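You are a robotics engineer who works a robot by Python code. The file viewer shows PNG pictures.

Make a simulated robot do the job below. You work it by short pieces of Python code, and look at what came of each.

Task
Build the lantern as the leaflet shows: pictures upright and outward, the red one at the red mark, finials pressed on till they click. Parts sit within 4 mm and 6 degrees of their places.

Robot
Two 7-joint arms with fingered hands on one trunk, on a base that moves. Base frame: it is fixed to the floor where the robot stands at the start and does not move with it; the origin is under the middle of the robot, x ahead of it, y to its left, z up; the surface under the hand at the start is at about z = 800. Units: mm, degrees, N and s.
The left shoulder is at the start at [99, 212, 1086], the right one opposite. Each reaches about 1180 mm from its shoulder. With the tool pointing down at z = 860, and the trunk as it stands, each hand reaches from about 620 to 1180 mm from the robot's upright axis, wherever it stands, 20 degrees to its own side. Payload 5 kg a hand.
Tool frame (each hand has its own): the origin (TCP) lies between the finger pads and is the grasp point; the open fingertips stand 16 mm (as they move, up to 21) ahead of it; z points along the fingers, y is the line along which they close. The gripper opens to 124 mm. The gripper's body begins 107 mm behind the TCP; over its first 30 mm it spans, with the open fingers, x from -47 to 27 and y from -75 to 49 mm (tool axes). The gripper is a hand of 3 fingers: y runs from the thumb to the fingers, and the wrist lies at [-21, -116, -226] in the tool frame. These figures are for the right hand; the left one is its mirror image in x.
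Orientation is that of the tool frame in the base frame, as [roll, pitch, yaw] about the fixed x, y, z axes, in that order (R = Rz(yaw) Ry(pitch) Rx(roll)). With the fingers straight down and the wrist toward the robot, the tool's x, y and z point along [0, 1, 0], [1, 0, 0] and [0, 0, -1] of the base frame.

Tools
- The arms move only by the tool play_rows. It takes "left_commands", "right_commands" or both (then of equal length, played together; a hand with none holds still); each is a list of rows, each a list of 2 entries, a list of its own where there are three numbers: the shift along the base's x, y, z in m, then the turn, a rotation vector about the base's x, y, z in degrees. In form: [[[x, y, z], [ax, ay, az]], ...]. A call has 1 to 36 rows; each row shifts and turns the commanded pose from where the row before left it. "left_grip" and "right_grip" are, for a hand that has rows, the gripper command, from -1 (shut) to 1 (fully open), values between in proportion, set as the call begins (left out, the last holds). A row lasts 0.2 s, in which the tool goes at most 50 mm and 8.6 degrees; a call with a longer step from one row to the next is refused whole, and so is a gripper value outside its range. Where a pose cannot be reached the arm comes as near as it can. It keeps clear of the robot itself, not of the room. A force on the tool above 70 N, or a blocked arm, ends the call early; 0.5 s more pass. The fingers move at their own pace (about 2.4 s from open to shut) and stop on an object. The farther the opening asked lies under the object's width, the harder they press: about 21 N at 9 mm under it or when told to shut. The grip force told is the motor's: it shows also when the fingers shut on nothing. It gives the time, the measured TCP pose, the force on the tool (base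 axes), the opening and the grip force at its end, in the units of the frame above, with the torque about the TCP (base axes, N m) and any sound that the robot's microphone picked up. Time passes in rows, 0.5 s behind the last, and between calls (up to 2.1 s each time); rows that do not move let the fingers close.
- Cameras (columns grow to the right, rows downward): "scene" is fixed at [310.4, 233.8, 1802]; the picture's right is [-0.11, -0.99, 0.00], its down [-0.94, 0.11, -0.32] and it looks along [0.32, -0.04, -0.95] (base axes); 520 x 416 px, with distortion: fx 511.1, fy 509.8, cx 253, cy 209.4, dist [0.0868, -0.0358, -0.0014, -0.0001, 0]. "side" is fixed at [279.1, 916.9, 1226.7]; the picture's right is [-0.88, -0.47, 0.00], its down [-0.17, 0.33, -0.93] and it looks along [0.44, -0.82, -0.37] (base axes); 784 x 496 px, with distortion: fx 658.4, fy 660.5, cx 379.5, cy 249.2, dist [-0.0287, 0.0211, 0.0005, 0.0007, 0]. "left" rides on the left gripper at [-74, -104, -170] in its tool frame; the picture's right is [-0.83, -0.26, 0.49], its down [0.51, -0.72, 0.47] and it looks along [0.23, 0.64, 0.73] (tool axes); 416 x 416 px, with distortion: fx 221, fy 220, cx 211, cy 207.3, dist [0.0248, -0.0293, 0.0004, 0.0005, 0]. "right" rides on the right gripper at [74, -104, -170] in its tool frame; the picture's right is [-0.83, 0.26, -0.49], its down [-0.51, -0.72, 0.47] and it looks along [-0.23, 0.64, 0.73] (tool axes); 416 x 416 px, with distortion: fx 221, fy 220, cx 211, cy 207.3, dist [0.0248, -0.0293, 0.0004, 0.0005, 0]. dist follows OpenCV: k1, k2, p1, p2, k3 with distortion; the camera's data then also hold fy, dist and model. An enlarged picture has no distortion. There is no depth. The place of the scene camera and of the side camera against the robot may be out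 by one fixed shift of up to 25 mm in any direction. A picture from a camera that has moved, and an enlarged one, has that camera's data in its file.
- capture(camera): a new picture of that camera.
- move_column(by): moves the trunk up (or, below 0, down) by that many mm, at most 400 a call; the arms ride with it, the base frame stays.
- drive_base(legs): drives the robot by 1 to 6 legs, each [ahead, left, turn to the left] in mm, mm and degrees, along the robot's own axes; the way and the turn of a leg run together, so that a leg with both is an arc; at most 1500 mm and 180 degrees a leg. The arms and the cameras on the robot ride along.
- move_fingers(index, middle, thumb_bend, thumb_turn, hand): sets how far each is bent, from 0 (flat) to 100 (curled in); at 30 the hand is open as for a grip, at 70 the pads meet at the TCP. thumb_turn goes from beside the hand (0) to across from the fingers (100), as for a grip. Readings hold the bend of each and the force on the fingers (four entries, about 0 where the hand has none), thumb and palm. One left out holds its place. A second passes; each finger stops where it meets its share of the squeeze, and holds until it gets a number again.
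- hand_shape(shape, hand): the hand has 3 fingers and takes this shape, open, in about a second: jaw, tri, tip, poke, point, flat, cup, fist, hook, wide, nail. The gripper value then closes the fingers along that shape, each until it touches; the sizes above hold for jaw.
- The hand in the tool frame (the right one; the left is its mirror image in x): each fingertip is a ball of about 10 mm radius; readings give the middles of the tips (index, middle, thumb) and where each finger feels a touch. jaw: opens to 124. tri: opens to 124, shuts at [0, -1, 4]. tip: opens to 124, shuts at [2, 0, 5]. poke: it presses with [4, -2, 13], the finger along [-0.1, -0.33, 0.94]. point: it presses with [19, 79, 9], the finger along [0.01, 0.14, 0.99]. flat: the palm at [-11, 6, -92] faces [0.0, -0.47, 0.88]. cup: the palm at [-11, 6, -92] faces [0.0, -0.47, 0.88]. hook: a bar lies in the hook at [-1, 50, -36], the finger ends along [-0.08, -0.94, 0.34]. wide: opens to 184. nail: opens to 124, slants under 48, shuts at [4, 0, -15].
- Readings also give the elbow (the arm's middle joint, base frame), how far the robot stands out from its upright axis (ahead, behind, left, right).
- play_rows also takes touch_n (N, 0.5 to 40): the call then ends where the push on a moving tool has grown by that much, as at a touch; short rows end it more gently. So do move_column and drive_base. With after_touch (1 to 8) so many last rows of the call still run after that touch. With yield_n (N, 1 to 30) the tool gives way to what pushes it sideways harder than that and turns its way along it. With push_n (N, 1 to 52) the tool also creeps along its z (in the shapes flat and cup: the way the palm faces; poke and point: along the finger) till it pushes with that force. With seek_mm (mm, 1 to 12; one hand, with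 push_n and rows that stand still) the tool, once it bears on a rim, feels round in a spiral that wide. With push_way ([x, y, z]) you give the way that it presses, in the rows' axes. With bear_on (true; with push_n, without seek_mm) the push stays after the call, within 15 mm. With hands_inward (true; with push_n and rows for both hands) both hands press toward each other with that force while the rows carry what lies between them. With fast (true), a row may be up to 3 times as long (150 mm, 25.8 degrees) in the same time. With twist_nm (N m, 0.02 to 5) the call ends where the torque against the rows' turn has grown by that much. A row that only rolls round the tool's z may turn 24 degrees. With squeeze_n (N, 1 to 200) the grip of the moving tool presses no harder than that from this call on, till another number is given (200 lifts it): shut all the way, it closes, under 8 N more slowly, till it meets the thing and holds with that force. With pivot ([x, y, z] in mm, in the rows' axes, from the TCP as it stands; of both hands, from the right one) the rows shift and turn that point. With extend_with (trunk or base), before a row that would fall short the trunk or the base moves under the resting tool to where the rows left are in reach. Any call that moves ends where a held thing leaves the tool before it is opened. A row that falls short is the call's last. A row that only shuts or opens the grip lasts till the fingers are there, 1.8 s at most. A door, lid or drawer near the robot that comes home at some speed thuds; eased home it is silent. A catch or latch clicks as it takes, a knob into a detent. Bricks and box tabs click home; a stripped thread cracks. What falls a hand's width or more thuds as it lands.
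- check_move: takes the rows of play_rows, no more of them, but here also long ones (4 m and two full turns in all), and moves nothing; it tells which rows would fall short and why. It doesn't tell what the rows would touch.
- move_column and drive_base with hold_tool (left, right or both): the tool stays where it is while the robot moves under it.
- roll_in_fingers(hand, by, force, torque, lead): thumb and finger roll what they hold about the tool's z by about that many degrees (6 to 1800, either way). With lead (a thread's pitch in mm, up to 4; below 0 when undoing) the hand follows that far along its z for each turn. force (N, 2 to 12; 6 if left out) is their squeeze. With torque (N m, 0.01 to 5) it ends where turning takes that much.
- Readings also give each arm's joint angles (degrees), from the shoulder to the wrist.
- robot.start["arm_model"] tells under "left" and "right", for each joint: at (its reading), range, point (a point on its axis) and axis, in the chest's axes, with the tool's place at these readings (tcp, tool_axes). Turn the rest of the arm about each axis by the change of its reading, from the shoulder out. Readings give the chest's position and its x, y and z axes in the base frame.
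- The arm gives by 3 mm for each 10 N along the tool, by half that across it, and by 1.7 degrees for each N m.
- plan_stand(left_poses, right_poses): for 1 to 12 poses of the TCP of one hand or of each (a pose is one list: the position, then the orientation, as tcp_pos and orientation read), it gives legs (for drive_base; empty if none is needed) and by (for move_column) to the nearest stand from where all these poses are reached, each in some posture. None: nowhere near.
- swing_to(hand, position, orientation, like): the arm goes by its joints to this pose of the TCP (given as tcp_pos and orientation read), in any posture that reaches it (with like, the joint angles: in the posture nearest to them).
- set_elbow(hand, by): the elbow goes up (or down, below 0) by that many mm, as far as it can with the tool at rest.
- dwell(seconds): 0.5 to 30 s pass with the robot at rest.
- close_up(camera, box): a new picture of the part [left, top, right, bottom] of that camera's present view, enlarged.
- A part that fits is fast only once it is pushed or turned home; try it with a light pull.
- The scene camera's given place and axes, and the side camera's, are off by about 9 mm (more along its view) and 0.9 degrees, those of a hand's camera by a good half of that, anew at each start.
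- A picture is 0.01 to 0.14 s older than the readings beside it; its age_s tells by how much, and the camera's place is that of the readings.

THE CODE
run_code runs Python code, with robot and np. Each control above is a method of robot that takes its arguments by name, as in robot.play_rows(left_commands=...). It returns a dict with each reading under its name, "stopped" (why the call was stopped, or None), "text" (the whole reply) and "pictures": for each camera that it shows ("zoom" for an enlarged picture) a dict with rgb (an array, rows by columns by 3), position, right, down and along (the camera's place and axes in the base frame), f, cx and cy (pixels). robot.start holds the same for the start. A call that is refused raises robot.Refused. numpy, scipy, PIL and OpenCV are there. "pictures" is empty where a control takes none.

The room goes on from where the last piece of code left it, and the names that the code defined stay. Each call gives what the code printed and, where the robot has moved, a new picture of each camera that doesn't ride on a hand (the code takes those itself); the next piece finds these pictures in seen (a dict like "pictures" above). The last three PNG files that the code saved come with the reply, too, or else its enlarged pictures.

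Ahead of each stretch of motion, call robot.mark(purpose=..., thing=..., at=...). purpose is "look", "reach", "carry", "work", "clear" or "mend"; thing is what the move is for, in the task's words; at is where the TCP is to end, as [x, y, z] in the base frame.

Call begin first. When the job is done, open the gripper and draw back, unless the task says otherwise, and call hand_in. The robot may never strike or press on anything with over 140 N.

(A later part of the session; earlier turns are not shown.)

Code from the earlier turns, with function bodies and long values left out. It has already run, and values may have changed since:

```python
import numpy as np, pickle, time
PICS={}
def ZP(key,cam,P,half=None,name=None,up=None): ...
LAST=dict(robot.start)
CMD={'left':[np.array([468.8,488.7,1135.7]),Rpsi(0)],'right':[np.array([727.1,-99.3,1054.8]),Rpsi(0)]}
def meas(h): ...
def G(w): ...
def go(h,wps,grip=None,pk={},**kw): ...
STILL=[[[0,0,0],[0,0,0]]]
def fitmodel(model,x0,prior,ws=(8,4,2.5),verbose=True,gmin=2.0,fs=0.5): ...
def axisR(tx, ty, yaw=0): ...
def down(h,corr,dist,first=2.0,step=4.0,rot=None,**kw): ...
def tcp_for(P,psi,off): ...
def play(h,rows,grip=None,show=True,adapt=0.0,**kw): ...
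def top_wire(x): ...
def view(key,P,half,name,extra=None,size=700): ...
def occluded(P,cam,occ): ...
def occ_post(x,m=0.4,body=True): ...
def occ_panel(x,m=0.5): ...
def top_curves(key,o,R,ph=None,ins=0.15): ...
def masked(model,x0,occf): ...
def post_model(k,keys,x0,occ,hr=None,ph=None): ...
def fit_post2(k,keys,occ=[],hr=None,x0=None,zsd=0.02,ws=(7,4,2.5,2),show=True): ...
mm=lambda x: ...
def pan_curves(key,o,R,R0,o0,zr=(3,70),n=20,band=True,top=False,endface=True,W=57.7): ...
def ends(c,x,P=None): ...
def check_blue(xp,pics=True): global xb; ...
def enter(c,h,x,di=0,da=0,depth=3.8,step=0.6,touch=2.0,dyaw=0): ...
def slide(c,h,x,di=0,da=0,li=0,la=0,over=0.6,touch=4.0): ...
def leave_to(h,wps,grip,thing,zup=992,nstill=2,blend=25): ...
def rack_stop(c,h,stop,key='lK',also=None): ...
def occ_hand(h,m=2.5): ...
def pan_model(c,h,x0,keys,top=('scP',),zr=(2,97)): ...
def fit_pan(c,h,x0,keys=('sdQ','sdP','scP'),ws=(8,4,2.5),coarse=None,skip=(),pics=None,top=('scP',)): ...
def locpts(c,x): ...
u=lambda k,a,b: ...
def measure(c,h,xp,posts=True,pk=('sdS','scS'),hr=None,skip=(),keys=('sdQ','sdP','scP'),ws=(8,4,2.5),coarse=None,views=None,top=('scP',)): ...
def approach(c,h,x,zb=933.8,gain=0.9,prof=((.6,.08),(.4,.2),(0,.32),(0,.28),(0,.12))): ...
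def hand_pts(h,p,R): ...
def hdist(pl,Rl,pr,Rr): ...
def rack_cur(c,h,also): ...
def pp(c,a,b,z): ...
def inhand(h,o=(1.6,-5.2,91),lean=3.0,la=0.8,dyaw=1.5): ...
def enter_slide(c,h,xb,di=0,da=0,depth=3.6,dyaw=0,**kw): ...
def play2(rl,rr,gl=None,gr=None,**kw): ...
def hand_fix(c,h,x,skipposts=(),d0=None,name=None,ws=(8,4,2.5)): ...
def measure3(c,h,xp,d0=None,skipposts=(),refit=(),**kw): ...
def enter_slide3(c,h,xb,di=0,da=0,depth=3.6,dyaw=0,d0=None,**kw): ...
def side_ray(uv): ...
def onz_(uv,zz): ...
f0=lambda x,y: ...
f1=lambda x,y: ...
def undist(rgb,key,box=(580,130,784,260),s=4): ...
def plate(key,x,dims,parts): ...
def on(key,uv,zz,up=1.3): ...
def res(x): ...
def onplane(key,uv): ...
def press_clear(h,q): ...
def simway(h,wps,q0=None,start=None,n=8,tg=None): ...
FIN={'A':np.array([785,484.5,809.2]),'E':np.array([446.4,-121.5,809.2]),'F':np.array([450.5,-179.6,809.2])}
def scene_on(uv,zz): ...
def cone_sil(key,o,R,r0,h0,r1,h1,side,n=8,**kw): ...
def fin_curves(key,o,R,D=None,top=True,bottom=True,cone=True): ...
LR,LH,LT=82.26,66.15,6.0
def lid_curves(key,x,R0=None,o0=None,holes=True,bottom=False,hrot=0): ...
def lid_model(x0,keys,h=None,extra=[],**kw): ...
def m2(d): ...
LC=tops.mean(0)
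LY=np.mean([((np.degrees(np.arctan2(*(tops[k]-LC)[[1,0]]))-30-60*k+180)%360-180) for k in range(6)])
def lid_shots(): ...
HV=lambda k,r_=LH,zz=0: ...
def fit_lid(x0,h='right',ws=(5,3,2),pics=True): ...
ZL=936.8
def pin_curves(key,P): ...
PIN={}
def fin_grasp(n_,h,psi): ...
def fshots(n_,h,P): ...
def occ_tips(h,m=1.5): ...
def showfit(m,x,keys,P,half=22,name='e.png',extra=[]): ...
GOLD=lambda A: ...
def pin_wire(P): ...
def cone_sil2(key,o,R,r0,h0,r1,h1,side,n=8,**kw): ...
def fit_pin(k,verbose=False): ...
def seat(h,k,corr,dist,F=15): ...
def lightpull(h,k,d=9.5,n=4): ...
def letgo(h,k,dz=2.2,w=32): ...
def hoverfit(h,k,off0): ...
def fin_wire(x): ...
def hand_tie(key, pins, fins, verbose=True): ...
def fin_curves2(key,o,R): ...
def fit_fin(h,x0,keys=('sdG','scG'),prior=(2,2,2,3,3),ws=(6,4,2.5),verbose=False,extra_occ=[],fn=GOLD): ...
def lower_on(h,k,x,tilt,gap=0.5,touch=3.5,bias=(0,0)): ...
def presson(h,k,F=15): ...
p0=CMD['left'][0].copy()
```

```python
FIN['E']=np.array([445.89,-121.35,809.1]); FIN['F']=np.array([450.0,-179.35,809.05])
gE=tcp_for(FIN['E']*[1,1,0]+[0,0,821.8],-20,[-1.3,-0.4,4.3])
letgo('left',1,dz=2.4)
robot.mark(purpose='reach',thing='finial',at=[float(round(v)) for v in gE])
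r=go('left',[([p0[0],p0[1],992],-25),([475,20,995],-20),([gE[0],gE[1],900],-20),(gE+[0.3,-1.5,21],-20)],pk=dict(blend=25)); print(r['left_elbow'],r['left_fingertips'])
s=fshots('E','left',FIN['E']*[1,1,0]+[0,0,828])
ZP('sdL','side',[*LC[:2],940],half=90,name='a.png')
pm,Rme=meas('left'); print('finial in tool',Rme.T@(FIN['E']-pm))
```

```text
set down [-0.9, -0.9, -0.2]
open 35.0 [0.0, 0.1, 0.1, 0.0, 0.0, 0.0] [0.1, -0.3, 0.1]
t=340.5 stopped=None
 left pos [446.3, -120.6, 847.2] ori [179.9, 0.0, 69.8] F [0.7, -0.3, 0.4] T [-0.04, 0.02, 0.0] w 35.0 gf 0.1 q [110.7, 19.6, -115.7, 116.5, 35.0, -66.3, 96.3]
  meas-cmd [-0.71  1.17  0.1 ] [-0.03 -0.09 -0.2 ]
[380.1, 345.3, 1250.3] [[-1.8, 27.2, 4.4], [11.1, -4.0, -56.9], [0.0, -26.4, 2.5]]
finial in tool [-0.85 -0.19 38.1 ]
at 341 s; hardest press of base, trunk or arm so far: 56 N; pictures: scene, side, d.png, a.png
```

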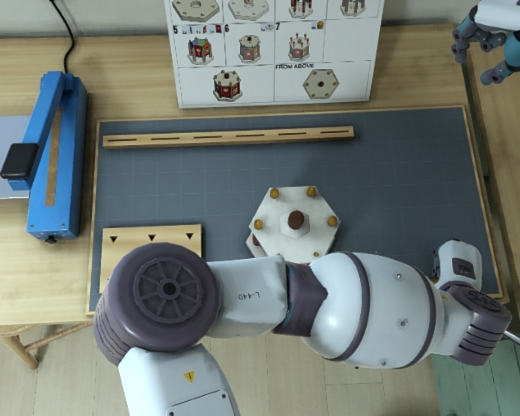

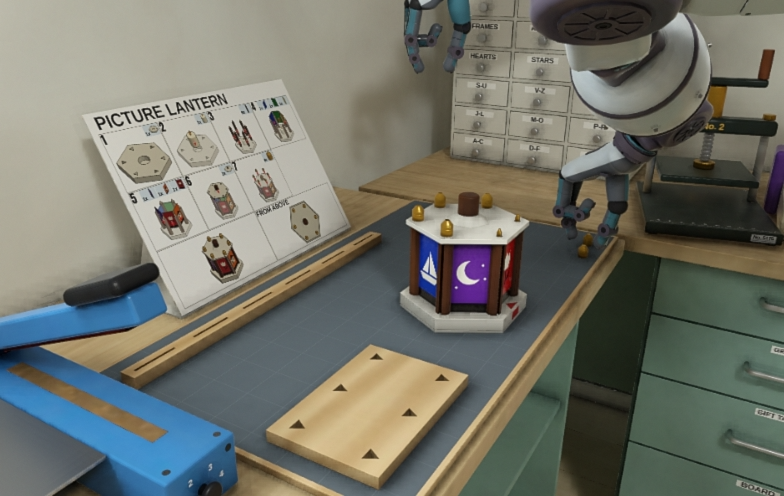

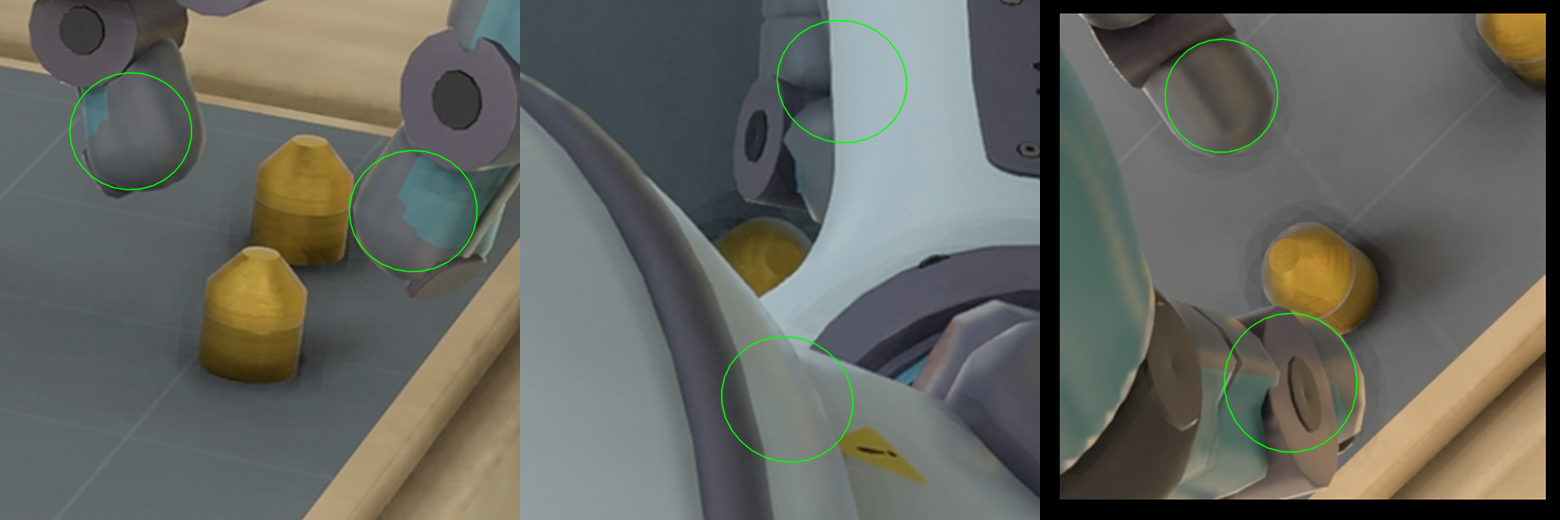

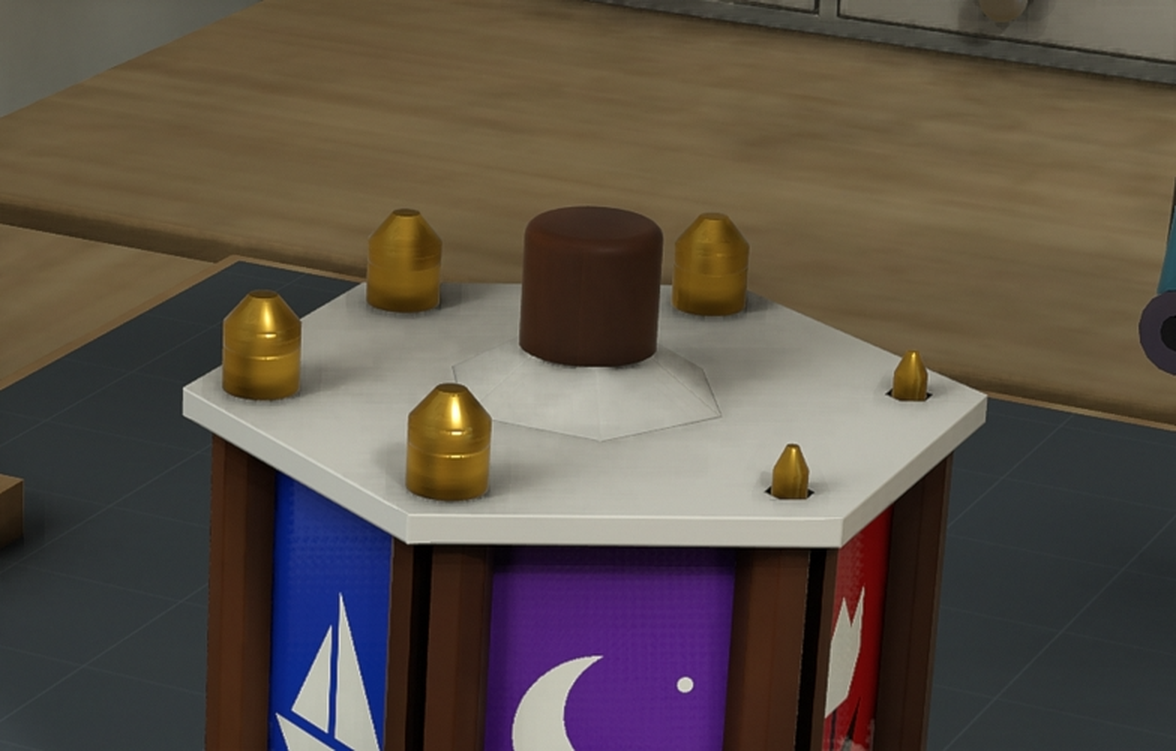

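```python
r=down('left',(1.3,0.8),21.0,first=5,step=4.0,touch_n=4)
print(r['left_fingertips'],r['left_finger forces'])
s=fshots('E','left',FIN['E']*[1,1,0]+[0,0,820])
pm,Rme=meas('left'); print('finial in tool',Rme.T@(FIN['E']-pm))
```

```text
t=341.9 stopped=None
 left pos [447.8, -119.9, 827.6] ori [179.9, 0.0, 69.8] F [-0.3, -0.5, 0.1] T [0.04, 0.0, -0.01] w 35.0 gf 0.0 q [108.8, 19.5, -116.2, 115.0, 33.1, -65.7, 96.2]
  meas-cmd [-0.51  1.07  1.5 ] [-0.03 -0.09 -0.2 ]
[[-1.8, 27.2, 4.4], [11.1, -4.0, -56.9], [0.0, -26.4, 2.5]] [0.0, 0.0, 0.0, 0.0, 0.0, 0.0]
finial in tool [-2.02 -1.32 18.5 ]
at 342 s; hardest press of base, trunk or arm so far: 56 N; pictures: scene, side, d.png
```

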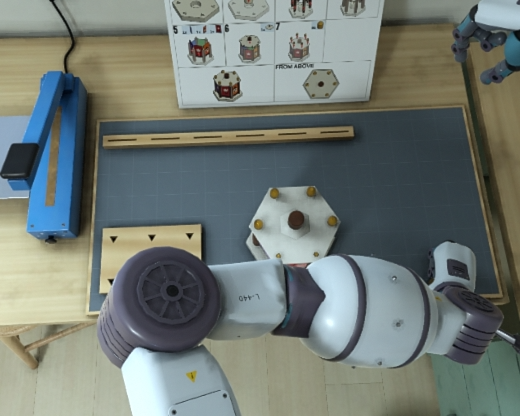

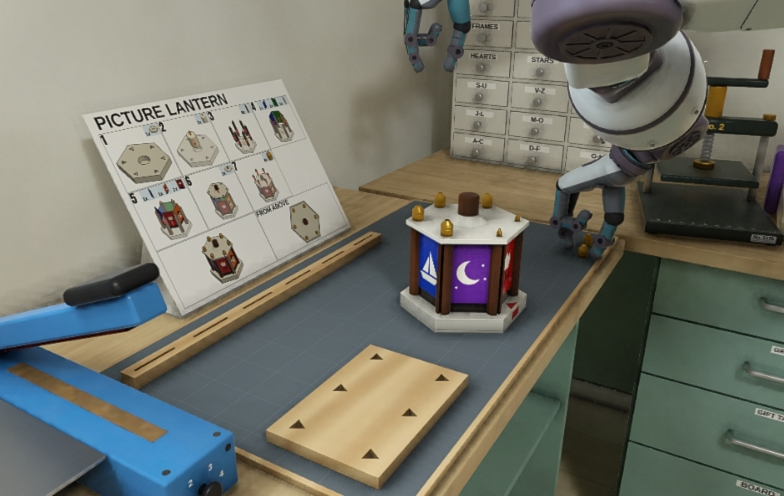

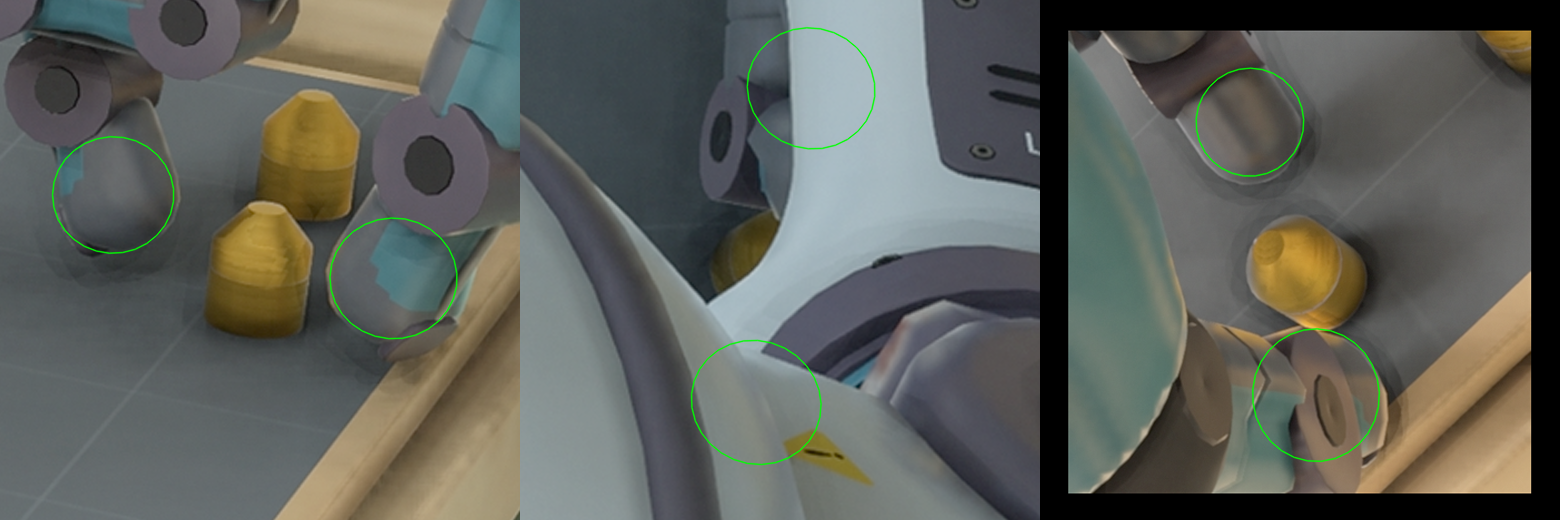

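```python
r=play('left',[[[-0.0003,0.0,-0.0017],[0,0,0]]]+STILL*7,grip=G(7))
print(r['left_fingertips'],r['left_finger forces'],r.get('left_touch'))
s=fshots('E','left',FIN['E']*[1,1,0]+[0,0,820])
pm,Rme=meas('left'); print('finial in tool',Rme.T@(FIN['E']-pm))
for k in (3,): x,m=fit_pin(k)
```

```text
t=343.8 stopped=None
 left pos [446.0, -119.9, 825.7] ori [179.9, 0.0, 69.8] F [0.4, -0.3, -0.7] T [-0.01, -0.04, 0.02] w 16.1 gf 20.9 q [108.5, 19.5, -116.2, 115.0, 32.8, -65.7, 96.4]
  meas-cmd [-2.01  1.07  1.3 ] [-0.03 -0.09 -0.2 ]
[[-3.4, 14.9, 3.6], [11.9, -3.7, -69.5], [-0.2, -15.1, 1.9]] [17.0, 0.0, 0.1, 0.1, 17.0, 0.0] [[-3.5, 7.7, 3.8], None, [-0.5, -7.4, 2.7]]
finial in tool [-1.4   0.37 16.6 ]
pin 3 [495.7  115.23 945.96] moved [ 0.4  -0.27 -0.09]
at 344 s; hardest press of base, trunk or arm so far: 56 N; pictures: scene, side, d.png
```

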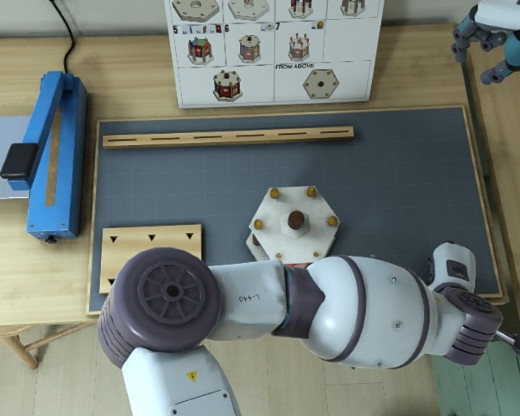

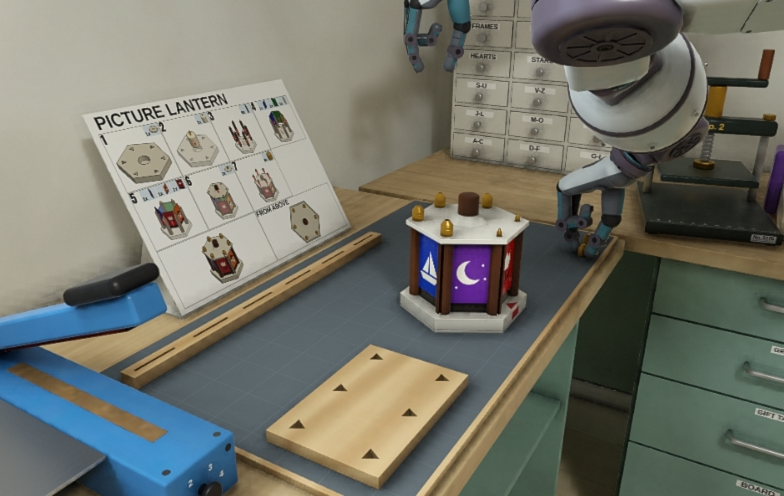

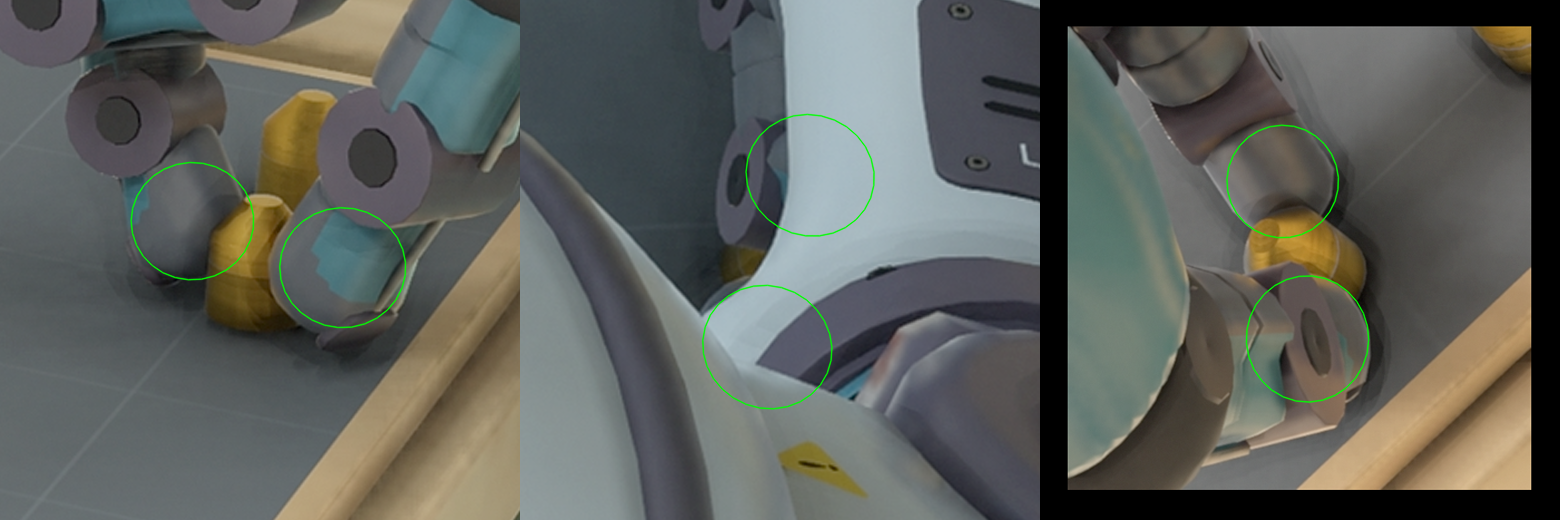

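```python
PIN[3]=np.array([495.6,115.3,946.0])
tgt=PIN[3]+[1.5,-0.6,19.8]; p0=CMD['left'][0].copy(); print(tgt)
w=[([p0[0],p0[1],890],-20),([470,0,985],-20),([tgt[0]-4,tgt[1]-18,990],-20),(tgt,-20)]
simway('left',w,tg=PIN[3])
robot.mark(purpose='carry',thing='finial',at=[float(round(v)) for v in tgt])
r=go('left',w,pk=dict(blend=25))
print(LAST['left_fingertips'],LAST['left_finger forces'],LAST.get('left_touch'))
s=fshots('D','left',PIN[3]+[0,0,8])
pm,Rme=meas('left'); x0=[*(pm+Rme@[-1.2,0,16.3]),0,0]
x,m=fit_fin('left',x0,keys=('sdG','hG'),verbose=True,ws=(8,5,4),prior=(2,2,2,3,3))
showfit(m,x,('sdG','scG','hG'),PIN[3]+[0,0,8],half=22,extra=pin_wire(PIN[3])+fin_wire(x))
print('off from pin',x[:3]-PIN[3],'in tool',Rme.T@(x[:3]-pm))
```

```text
[497.1 114.7 965.8]
[ 448. -121.  890.] 20 [ 114.   21. -113.  118.   39.  -68.   95.] sealer 357 lantern 143 press 372 cabinet 534 ([161, -10], array([ 380.,  350., 1276.]))
[470.   0. 985.] 10 [ 124.   37. -113.  127.   49.  -62.   83.] sealer 374 lantern 188 press 397 cabinet 550 ([192, 9], array([ 315.,  477., 1349.]))
[493.  97. 990.] 10 [ 127.   49. -116.  127.   51.  -55.   72.] sealer 393 lantern 220 press 527 cabinet 663 ([169, -5], array([ 250.,  554., 1351.]))
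[497. 115. 966.] 10 [ 125.   51. -117.  126.   49.  -53.   71.] sealer 378 lantern 198 press 610 cabinet 746 ([149, 2], array([ 243.,  564., 1337.]))
t=346.6 stopped=None
 left pos [496.3, 115.3, 967.5] ori [179.9, 0.0, 69.8] F [-0.8, 1.6, -0.2] T [0.0, -0.01, -0.01] w 15.3 gf 19.0 q [125.7, 50.8, -118.1, 125.7, 48.6, -52.7, 71.7]
  meas-cmd [-0.8  0.6  1.7] [-0.03 -0.09 -0.2 ]
[[-3.4, 14.9, 3.6], [11.5, -2.9, -71.6], [-3.9, -13.9, 3.3]] [15.8, 0.1, 0.0, 0.1, 15.7, 0.0] [[-4.5, 9.4, 3.6], None, [-3.4, -7.1, 2.8]]
    sdG sil-1 12/14 in med -0.15
    sdG cone+1 0/3 in med 1.28
    sdG cone-1 8/8 in med -0.11
    sdG arc0 2/16 in med 1.42
    sdG arc20 10/10 in med 0.60
    hG sil+1 9/10 in med 0.21
    hG arc0 3/5 in med -0.99
    hG arc14 3/9 in med 1.62
    hG arc20 6/8 in med 0.56
finial [493.74 112.23 951.5    3.74  -0.83] sd [0.06 0.08 0.05 0.38 0.43]
off from pin [-1.86 -3.07  5.5 ] in tool [-3.77 -1.37 16.  ]
at 347 s; hardest press of base, trunk or arm so far: 56 N; pictures: scene, side, d.png, e.png
```

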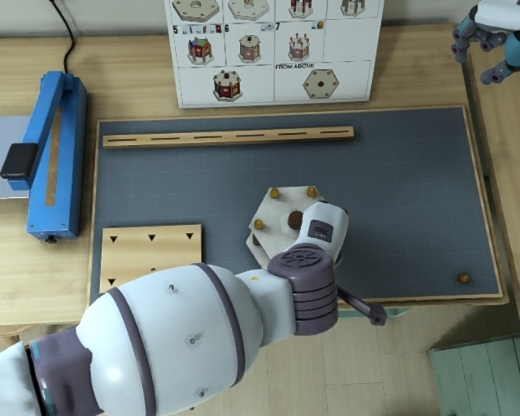

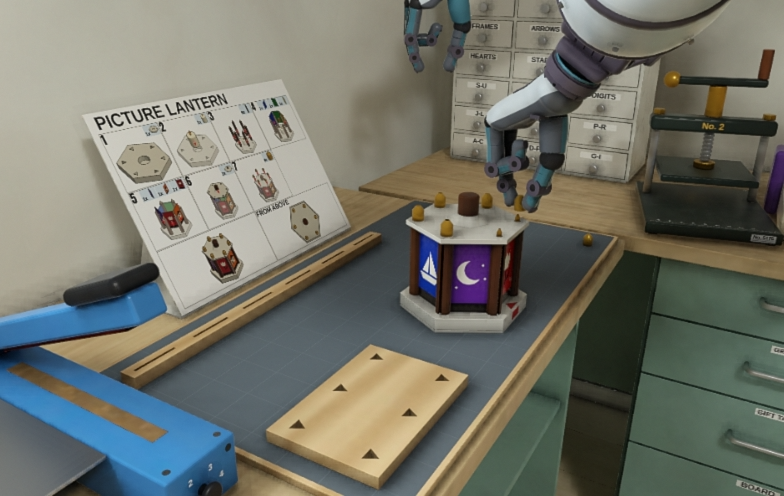

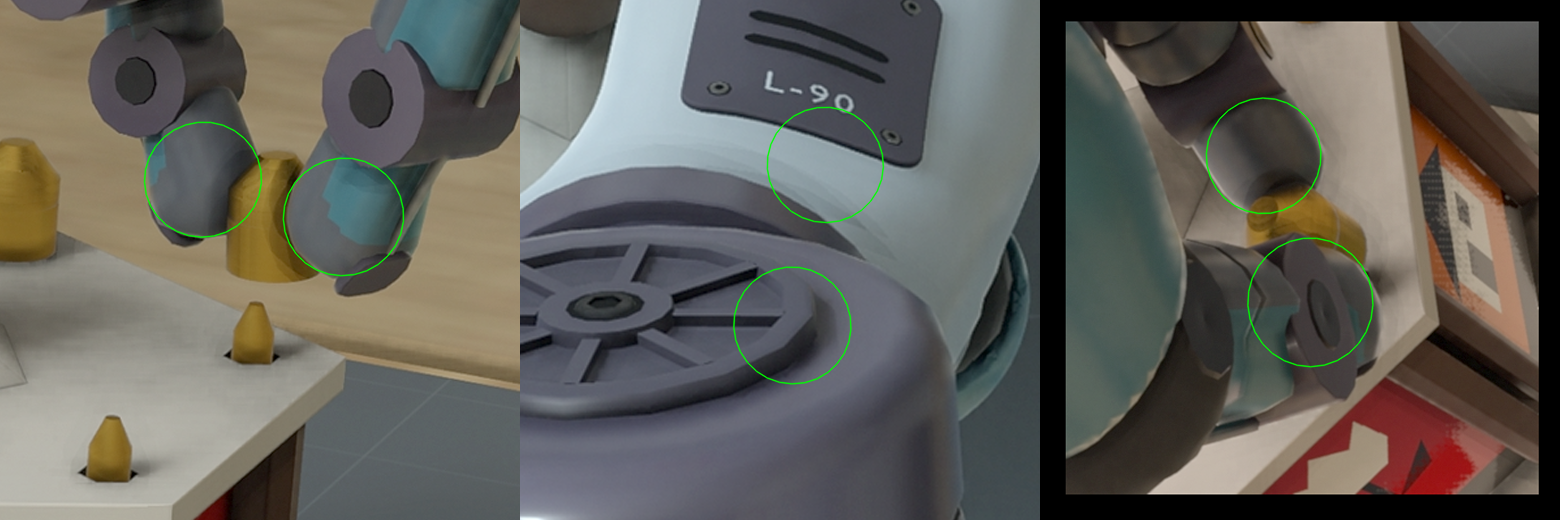

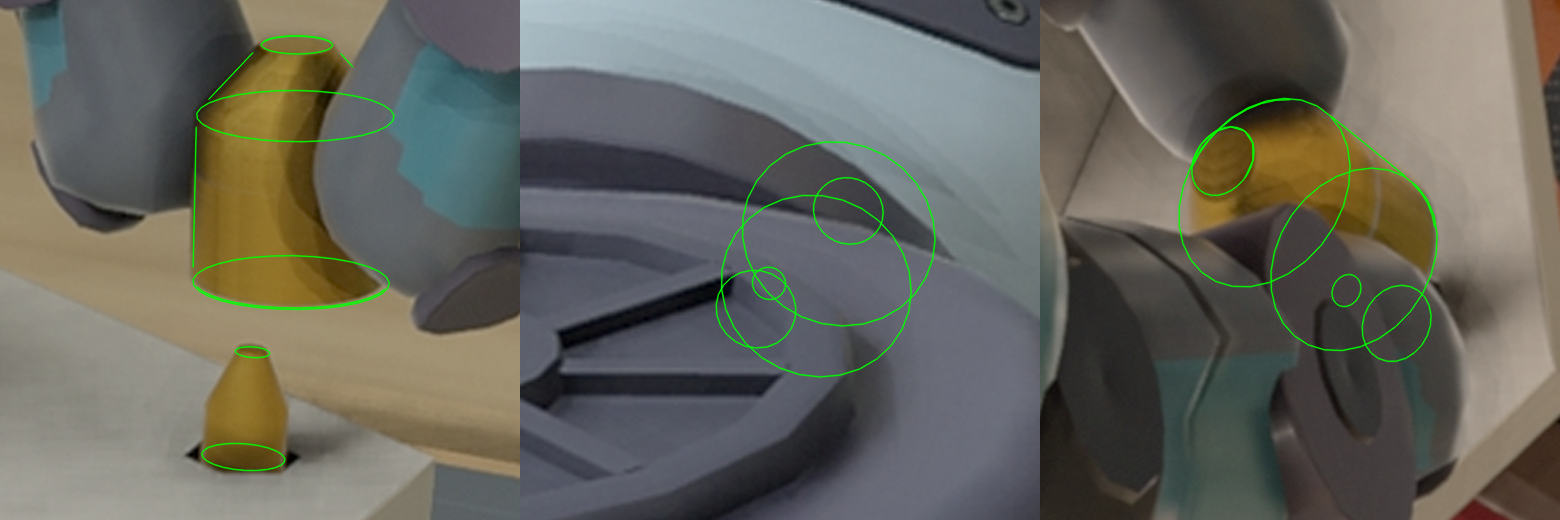

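```python
s2=PICS['hG']['stop']; ZP('hW','left',[*PIN[3][:2],940],half=90,up=2); PICS['hW']['stop']=s2
ZP('sdL','side',[*LC[:2],945],half=80)
xl=np.array([*LC[:2],ZL,0,0,LY])
m=lid_model(xl,('sdL',),'left',bottom=True); xl,sd,f=fitmodel(m,xl,[.5,.5,.2,.1,.1,.5],ws=(4,2.5),verbose=False); print(xl,sd)
Rl=axisR(*xl[3:6])
def lid_wire(xl):
    Rl=axisR(*xl[3:6]); return [np.array([xl[:3]+Rl@HV(k,LR,0) for k in range(7)])]
try:
    view('hW',[*PIN[3][:2],940],80,'a.png',lid_wire(xl)+pin_wire(PIN[2])+pin_wire(PIN[3]),780)
except Exception as e: print(e)
```

```text
[554.74 144.74 936.56  -0.02  -0.11  -2.8 ] [0.12 0.35 0.13 0.02 0.02 0.04]
at 347 s; hardest press of base, trunk or arm so far: 56 N; pictures: a.png
```

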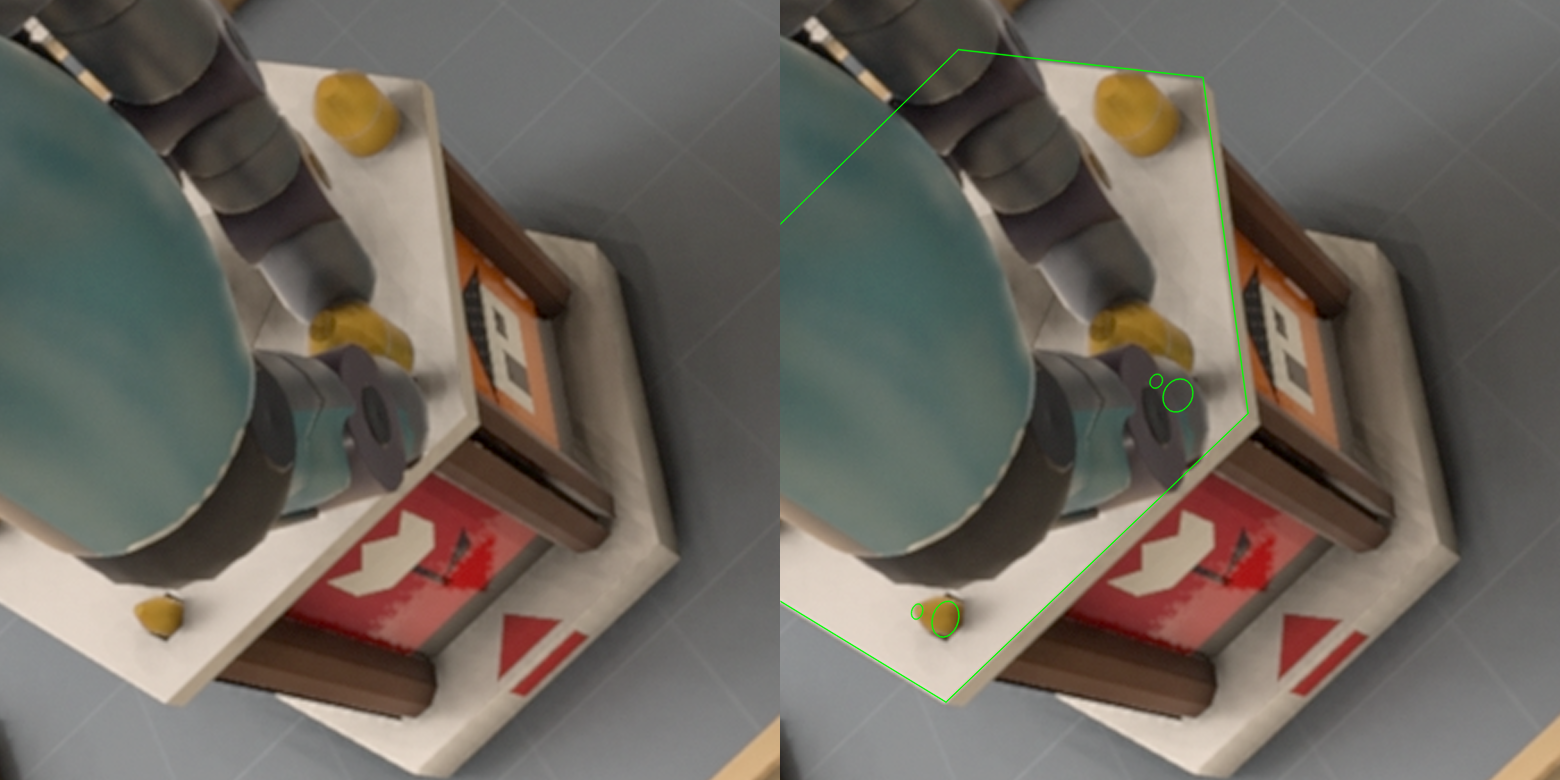

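```python
r=lower_on('left',3,x,(1.6,-0.4),gap=0.7,touch=3.0)
```

```text
[[0.0014575424873073076, 0.003174791652087663, -0.0024294409760769894], [-0.4000000000000008, -1.6000000000000003, 4.512103216292717e-16]] 11.499524946909037
t=348.5 stopped=None
 left pos [498.9, 119.1, 955.0] ori [178.2, 0.0, 69.8] F [-0.4, -0.2, 0.0] T [0.02, 0.0, -0.02] w 15.0 gf 19.0 q [123.4, 51.6, -117.9, 125.9, 44.2, -52.0, 73.3]
  meas-cmd [0.34 1.23 3.13] [-0.22 -0.09 -0.2 ]
[[-3.2, 14.2, 4.1], [11.5, -2.9, -71.6], [-2.1, -14.8, 3.1]] [14.8, 0.0, 0.0, 0.0, 15.0, 0.1] [[-1.7, 7.9, 4.4], None, [-3.6, -7.2, 3.6]]
finial [496.88 115.26 937.64   2.08  -0.15] sd [0.11 0.3  0.12 0.44 0.49]
over lid 0.844858536422521
at 349 s; hardest press of base, trunk or arm so far: 56 N; pictures: scene, side, d.png
```

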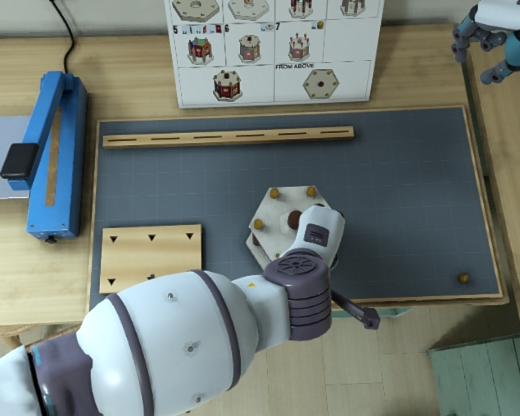

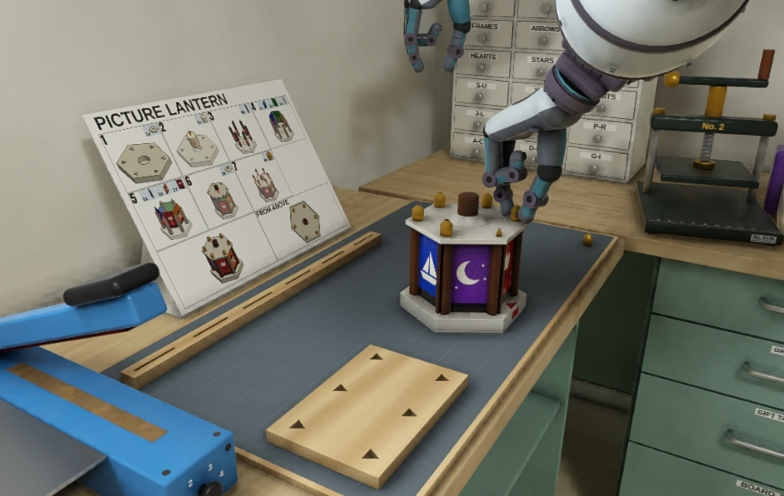

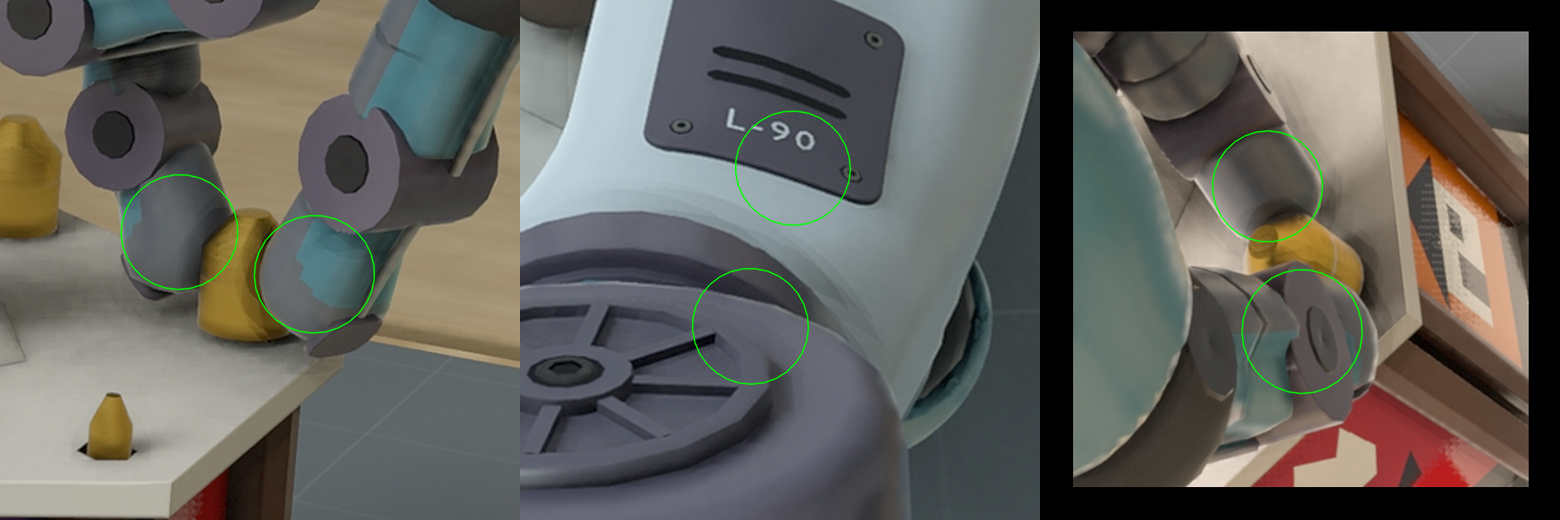

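```python
r=presson('left',3)
```

```text
t=349.8 stopped=None
 left pos [498.0, 117.0, 950.9] ori [177.8, 0.2, 69.7] F [-1.8, -0.1, 16.3] T [-0.07, 0.03, 0.02] w 15.2 gf 18.8 q [122.7, 51.6, -117.6, 125.7, 43.3, -51.9, 73.5]
  meas-cmd [-0.56 -0.87  0.  ] [-0.54 -0.4  -0.3 ]
   heard snap
[[-3.2, 14.2, 4.1], [11.5, -2.9, -71.6], [-2.1, -14.8, 3.1]] [20.3, 0.0, 0.0, 0.1, 19.2, 0.0] [[-3.4, 10.3, 7.2], None, [-1.9, -8.8, 4.3]] heard snap
finial [497.02 115.26 936.16   3.57  -6.23] sd [0.11 0.3  0.11 0.43 0.65]
over lid -0.6411359449693919
at 350 s; hardest press of base, trunk or arm so far: 56 N; pictures: scene, side, d.png
```

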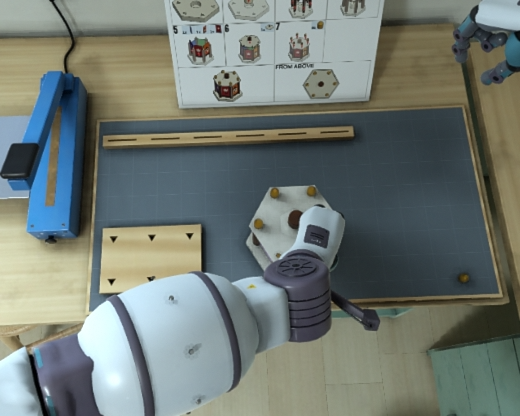

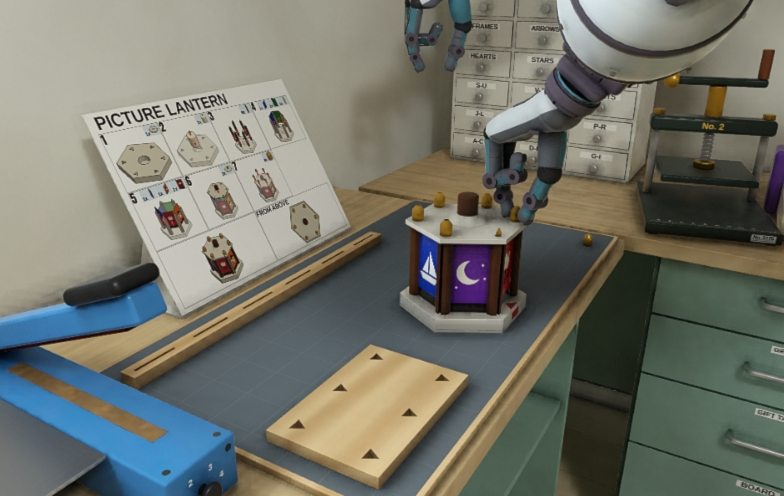

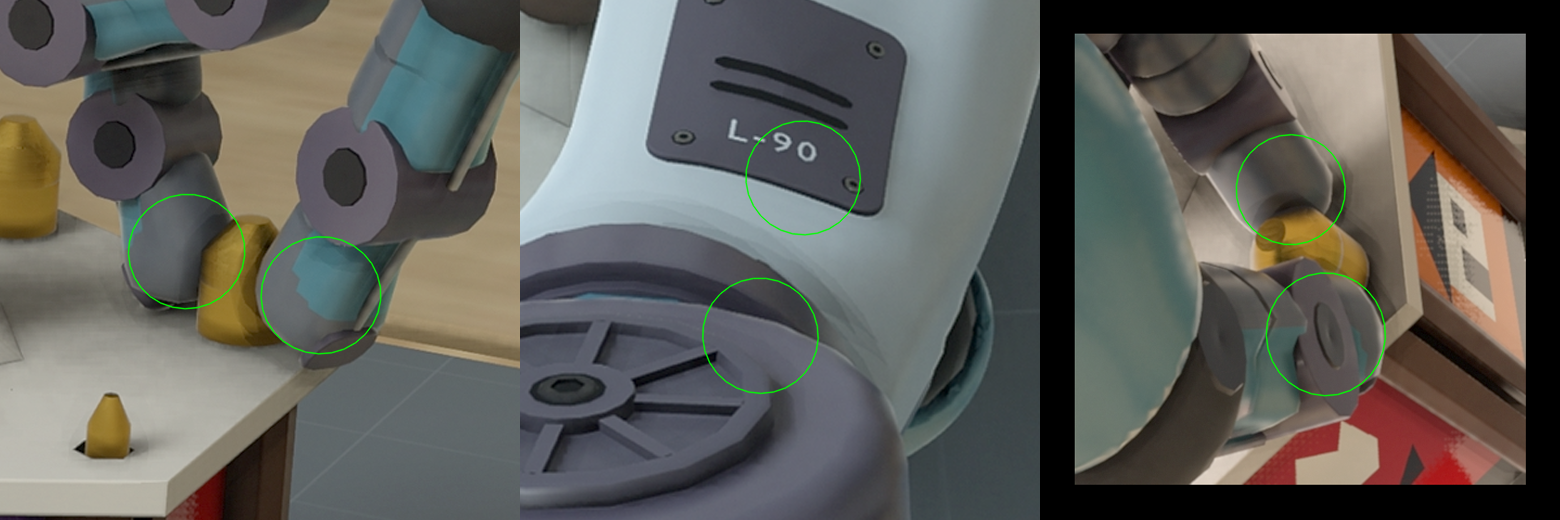

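```python
r=lightpull('left',3,d=10.6)
```

```text
t=351.2 stopped=None
 left pos [498.3, 119.0, 951.9] ori [178.3, 0.2, 69.8] F [-0.4, -0.2, -2.2] T [0.01, 0.03, 0.0] w 14.7 gf 17.9 q [122.9, 51.7, -117.3, 125.9, 44.2, -52.4, 73.0]
  meas-cmd [-0.26  1.13 -9.6 ] [-0.37  0.07 -0.2 ]
mean force [-0.07, -0.19, -2.22] rose 1.0 [14.4, 0.0, 0.1, 0.1, 14.3, 0.0]
finial [497.48 115.27 936.74   3.4   -5.37] sd [0.11 0.3  0.12 0.46 0.67]
-0.05755790752562007
at 351 s; hardest press of base, trunk or arm so far: 56 N; pictures: scene, side, d.png
```

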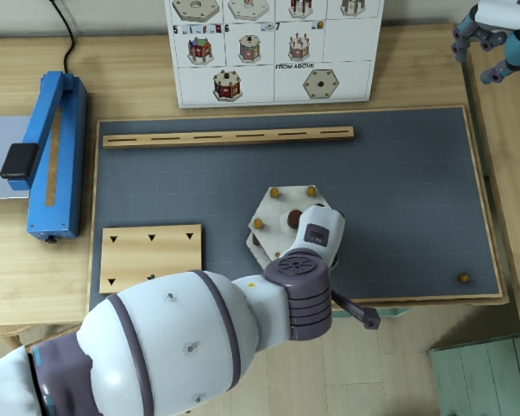

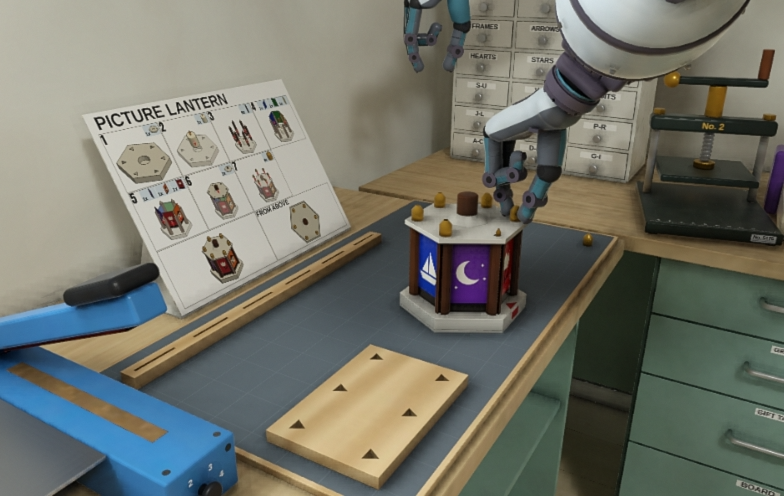

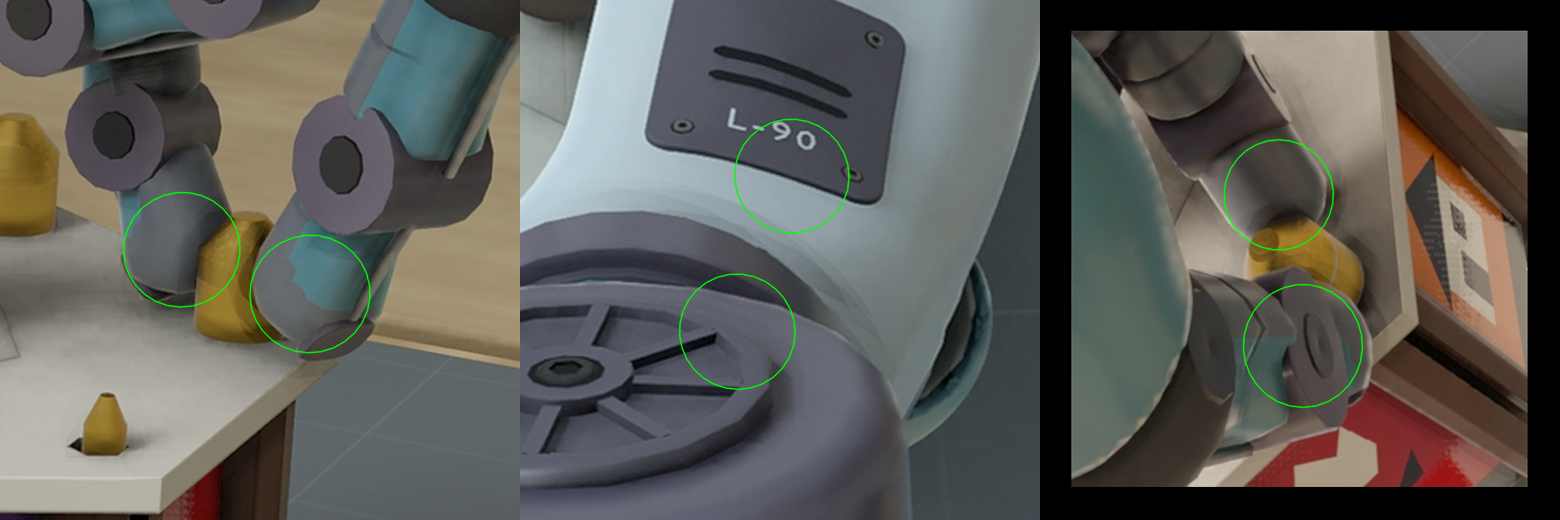

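```python
CMD['left'][0][2]=951.6
r=play('left',[[[-0.0014,-0.0005,-0.0015],[0,0,0]]],show=False); print('set down',r['left_wrist_force'],r['left_tcp_pos'])
p0=CMD['left'][0].copy()
robot.mark(purpose='clear',thing='finial',at=[497.,117.,985.])
r=play('left',STILL,grip=G(32),show=False); print('open',r['left_width'],r['left_finger forces'],r['left_wrist_force'])
assert r['left_width']>22
gF=tcp_for(FIN['F']*[1,1,0]+[0,0,821.8],-15,[-1.6,-0.4,4.3])
w=[([p0[0],p0[1],988],-20),([470,-30,985],-15),([gF[0],gF[1],900],-15),(gF+[1.0,-0.8,21],-15)]
simway('left',w,tg=FIN['F'])
robot.mark(purpose='reach',thing='finial',at=[float(round(v)) for v in gF])
r=go('left',w,pk=dict(blend=25)); print(r['left_elbow'],r['left_fingertips'])
s=fshots('F','left',FIN['F']*[1,1,0]+[0,0,828])
ZP('sdL','side',[*LC[:2],940],half=90,name='a.png')
pm,Rme=meas('left'); print('finial in tool',Rme.T@(FIN['F']-pm))
```

```text
set down [0.2, -0.2, 0.1] [497.1, 118.7, 953.4]
open 32.4 [0.0, 0.0, 0.0, 0.0, 0.1, 0.1] [-0.1, 0.7, 0.3]
[497. 117. 988.] 10 [ 127.   51. -117.  126.   51.  -54.   70.] sealer 372 lantern 189 press 623 cabinet 764 ([162, 124], array([ 238.,  568., 1349.]))
[470. -30. 985.] 10 [ 123.   32. -111.  125.   49.  -68.   90.] sealer 391 lantern 218 press 476 cabinet 612 ([207, -9], array([ 339.,  441., 1347.]))
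[ 451. -178.  900.] 20 [ 113.   12. -111.  113.   43.  -73.  100.] sealer 392 lantern 196 press 315 cabinet 470 ([191, -28], array([ 396.,  285., 1279.]))
[ 452. -179.  847.] 20 [ 110.   11. -114.  110.   38.  -71.  101.] sealer 393 lantern 161 press 309 cabinet 469 ([153, -13], array([ 395.,  277., 1244.]))
t=356.5 stopped=None
 left pos [449.5, -177.2, 849.7] ori [179.9, 0.0, 74.9] F [-0.5, 0.2, 0.3] T [-0.01, 0.02, 0.01] w 32.4 gf 0.1 q [110.3, 11.7, -114.3, 111.0, 38.3, -70.8, 101.5]
  meas-cmd [-2.3   1.51  2.6 ] [-0.03 -0.1  -0.1 ]
[394.2, 277.6, 1248.2] [[-1.8, 26.8, 5.7], [13.2, -4.8, -56.4], [0.0, -26.7, 3.4]]
finial in tool [-1.95  0.97 40.65]
at 356 s; hardest press of base, trunk or arm so far: 56 N; pictures: scene, side, d.png, a.png
```

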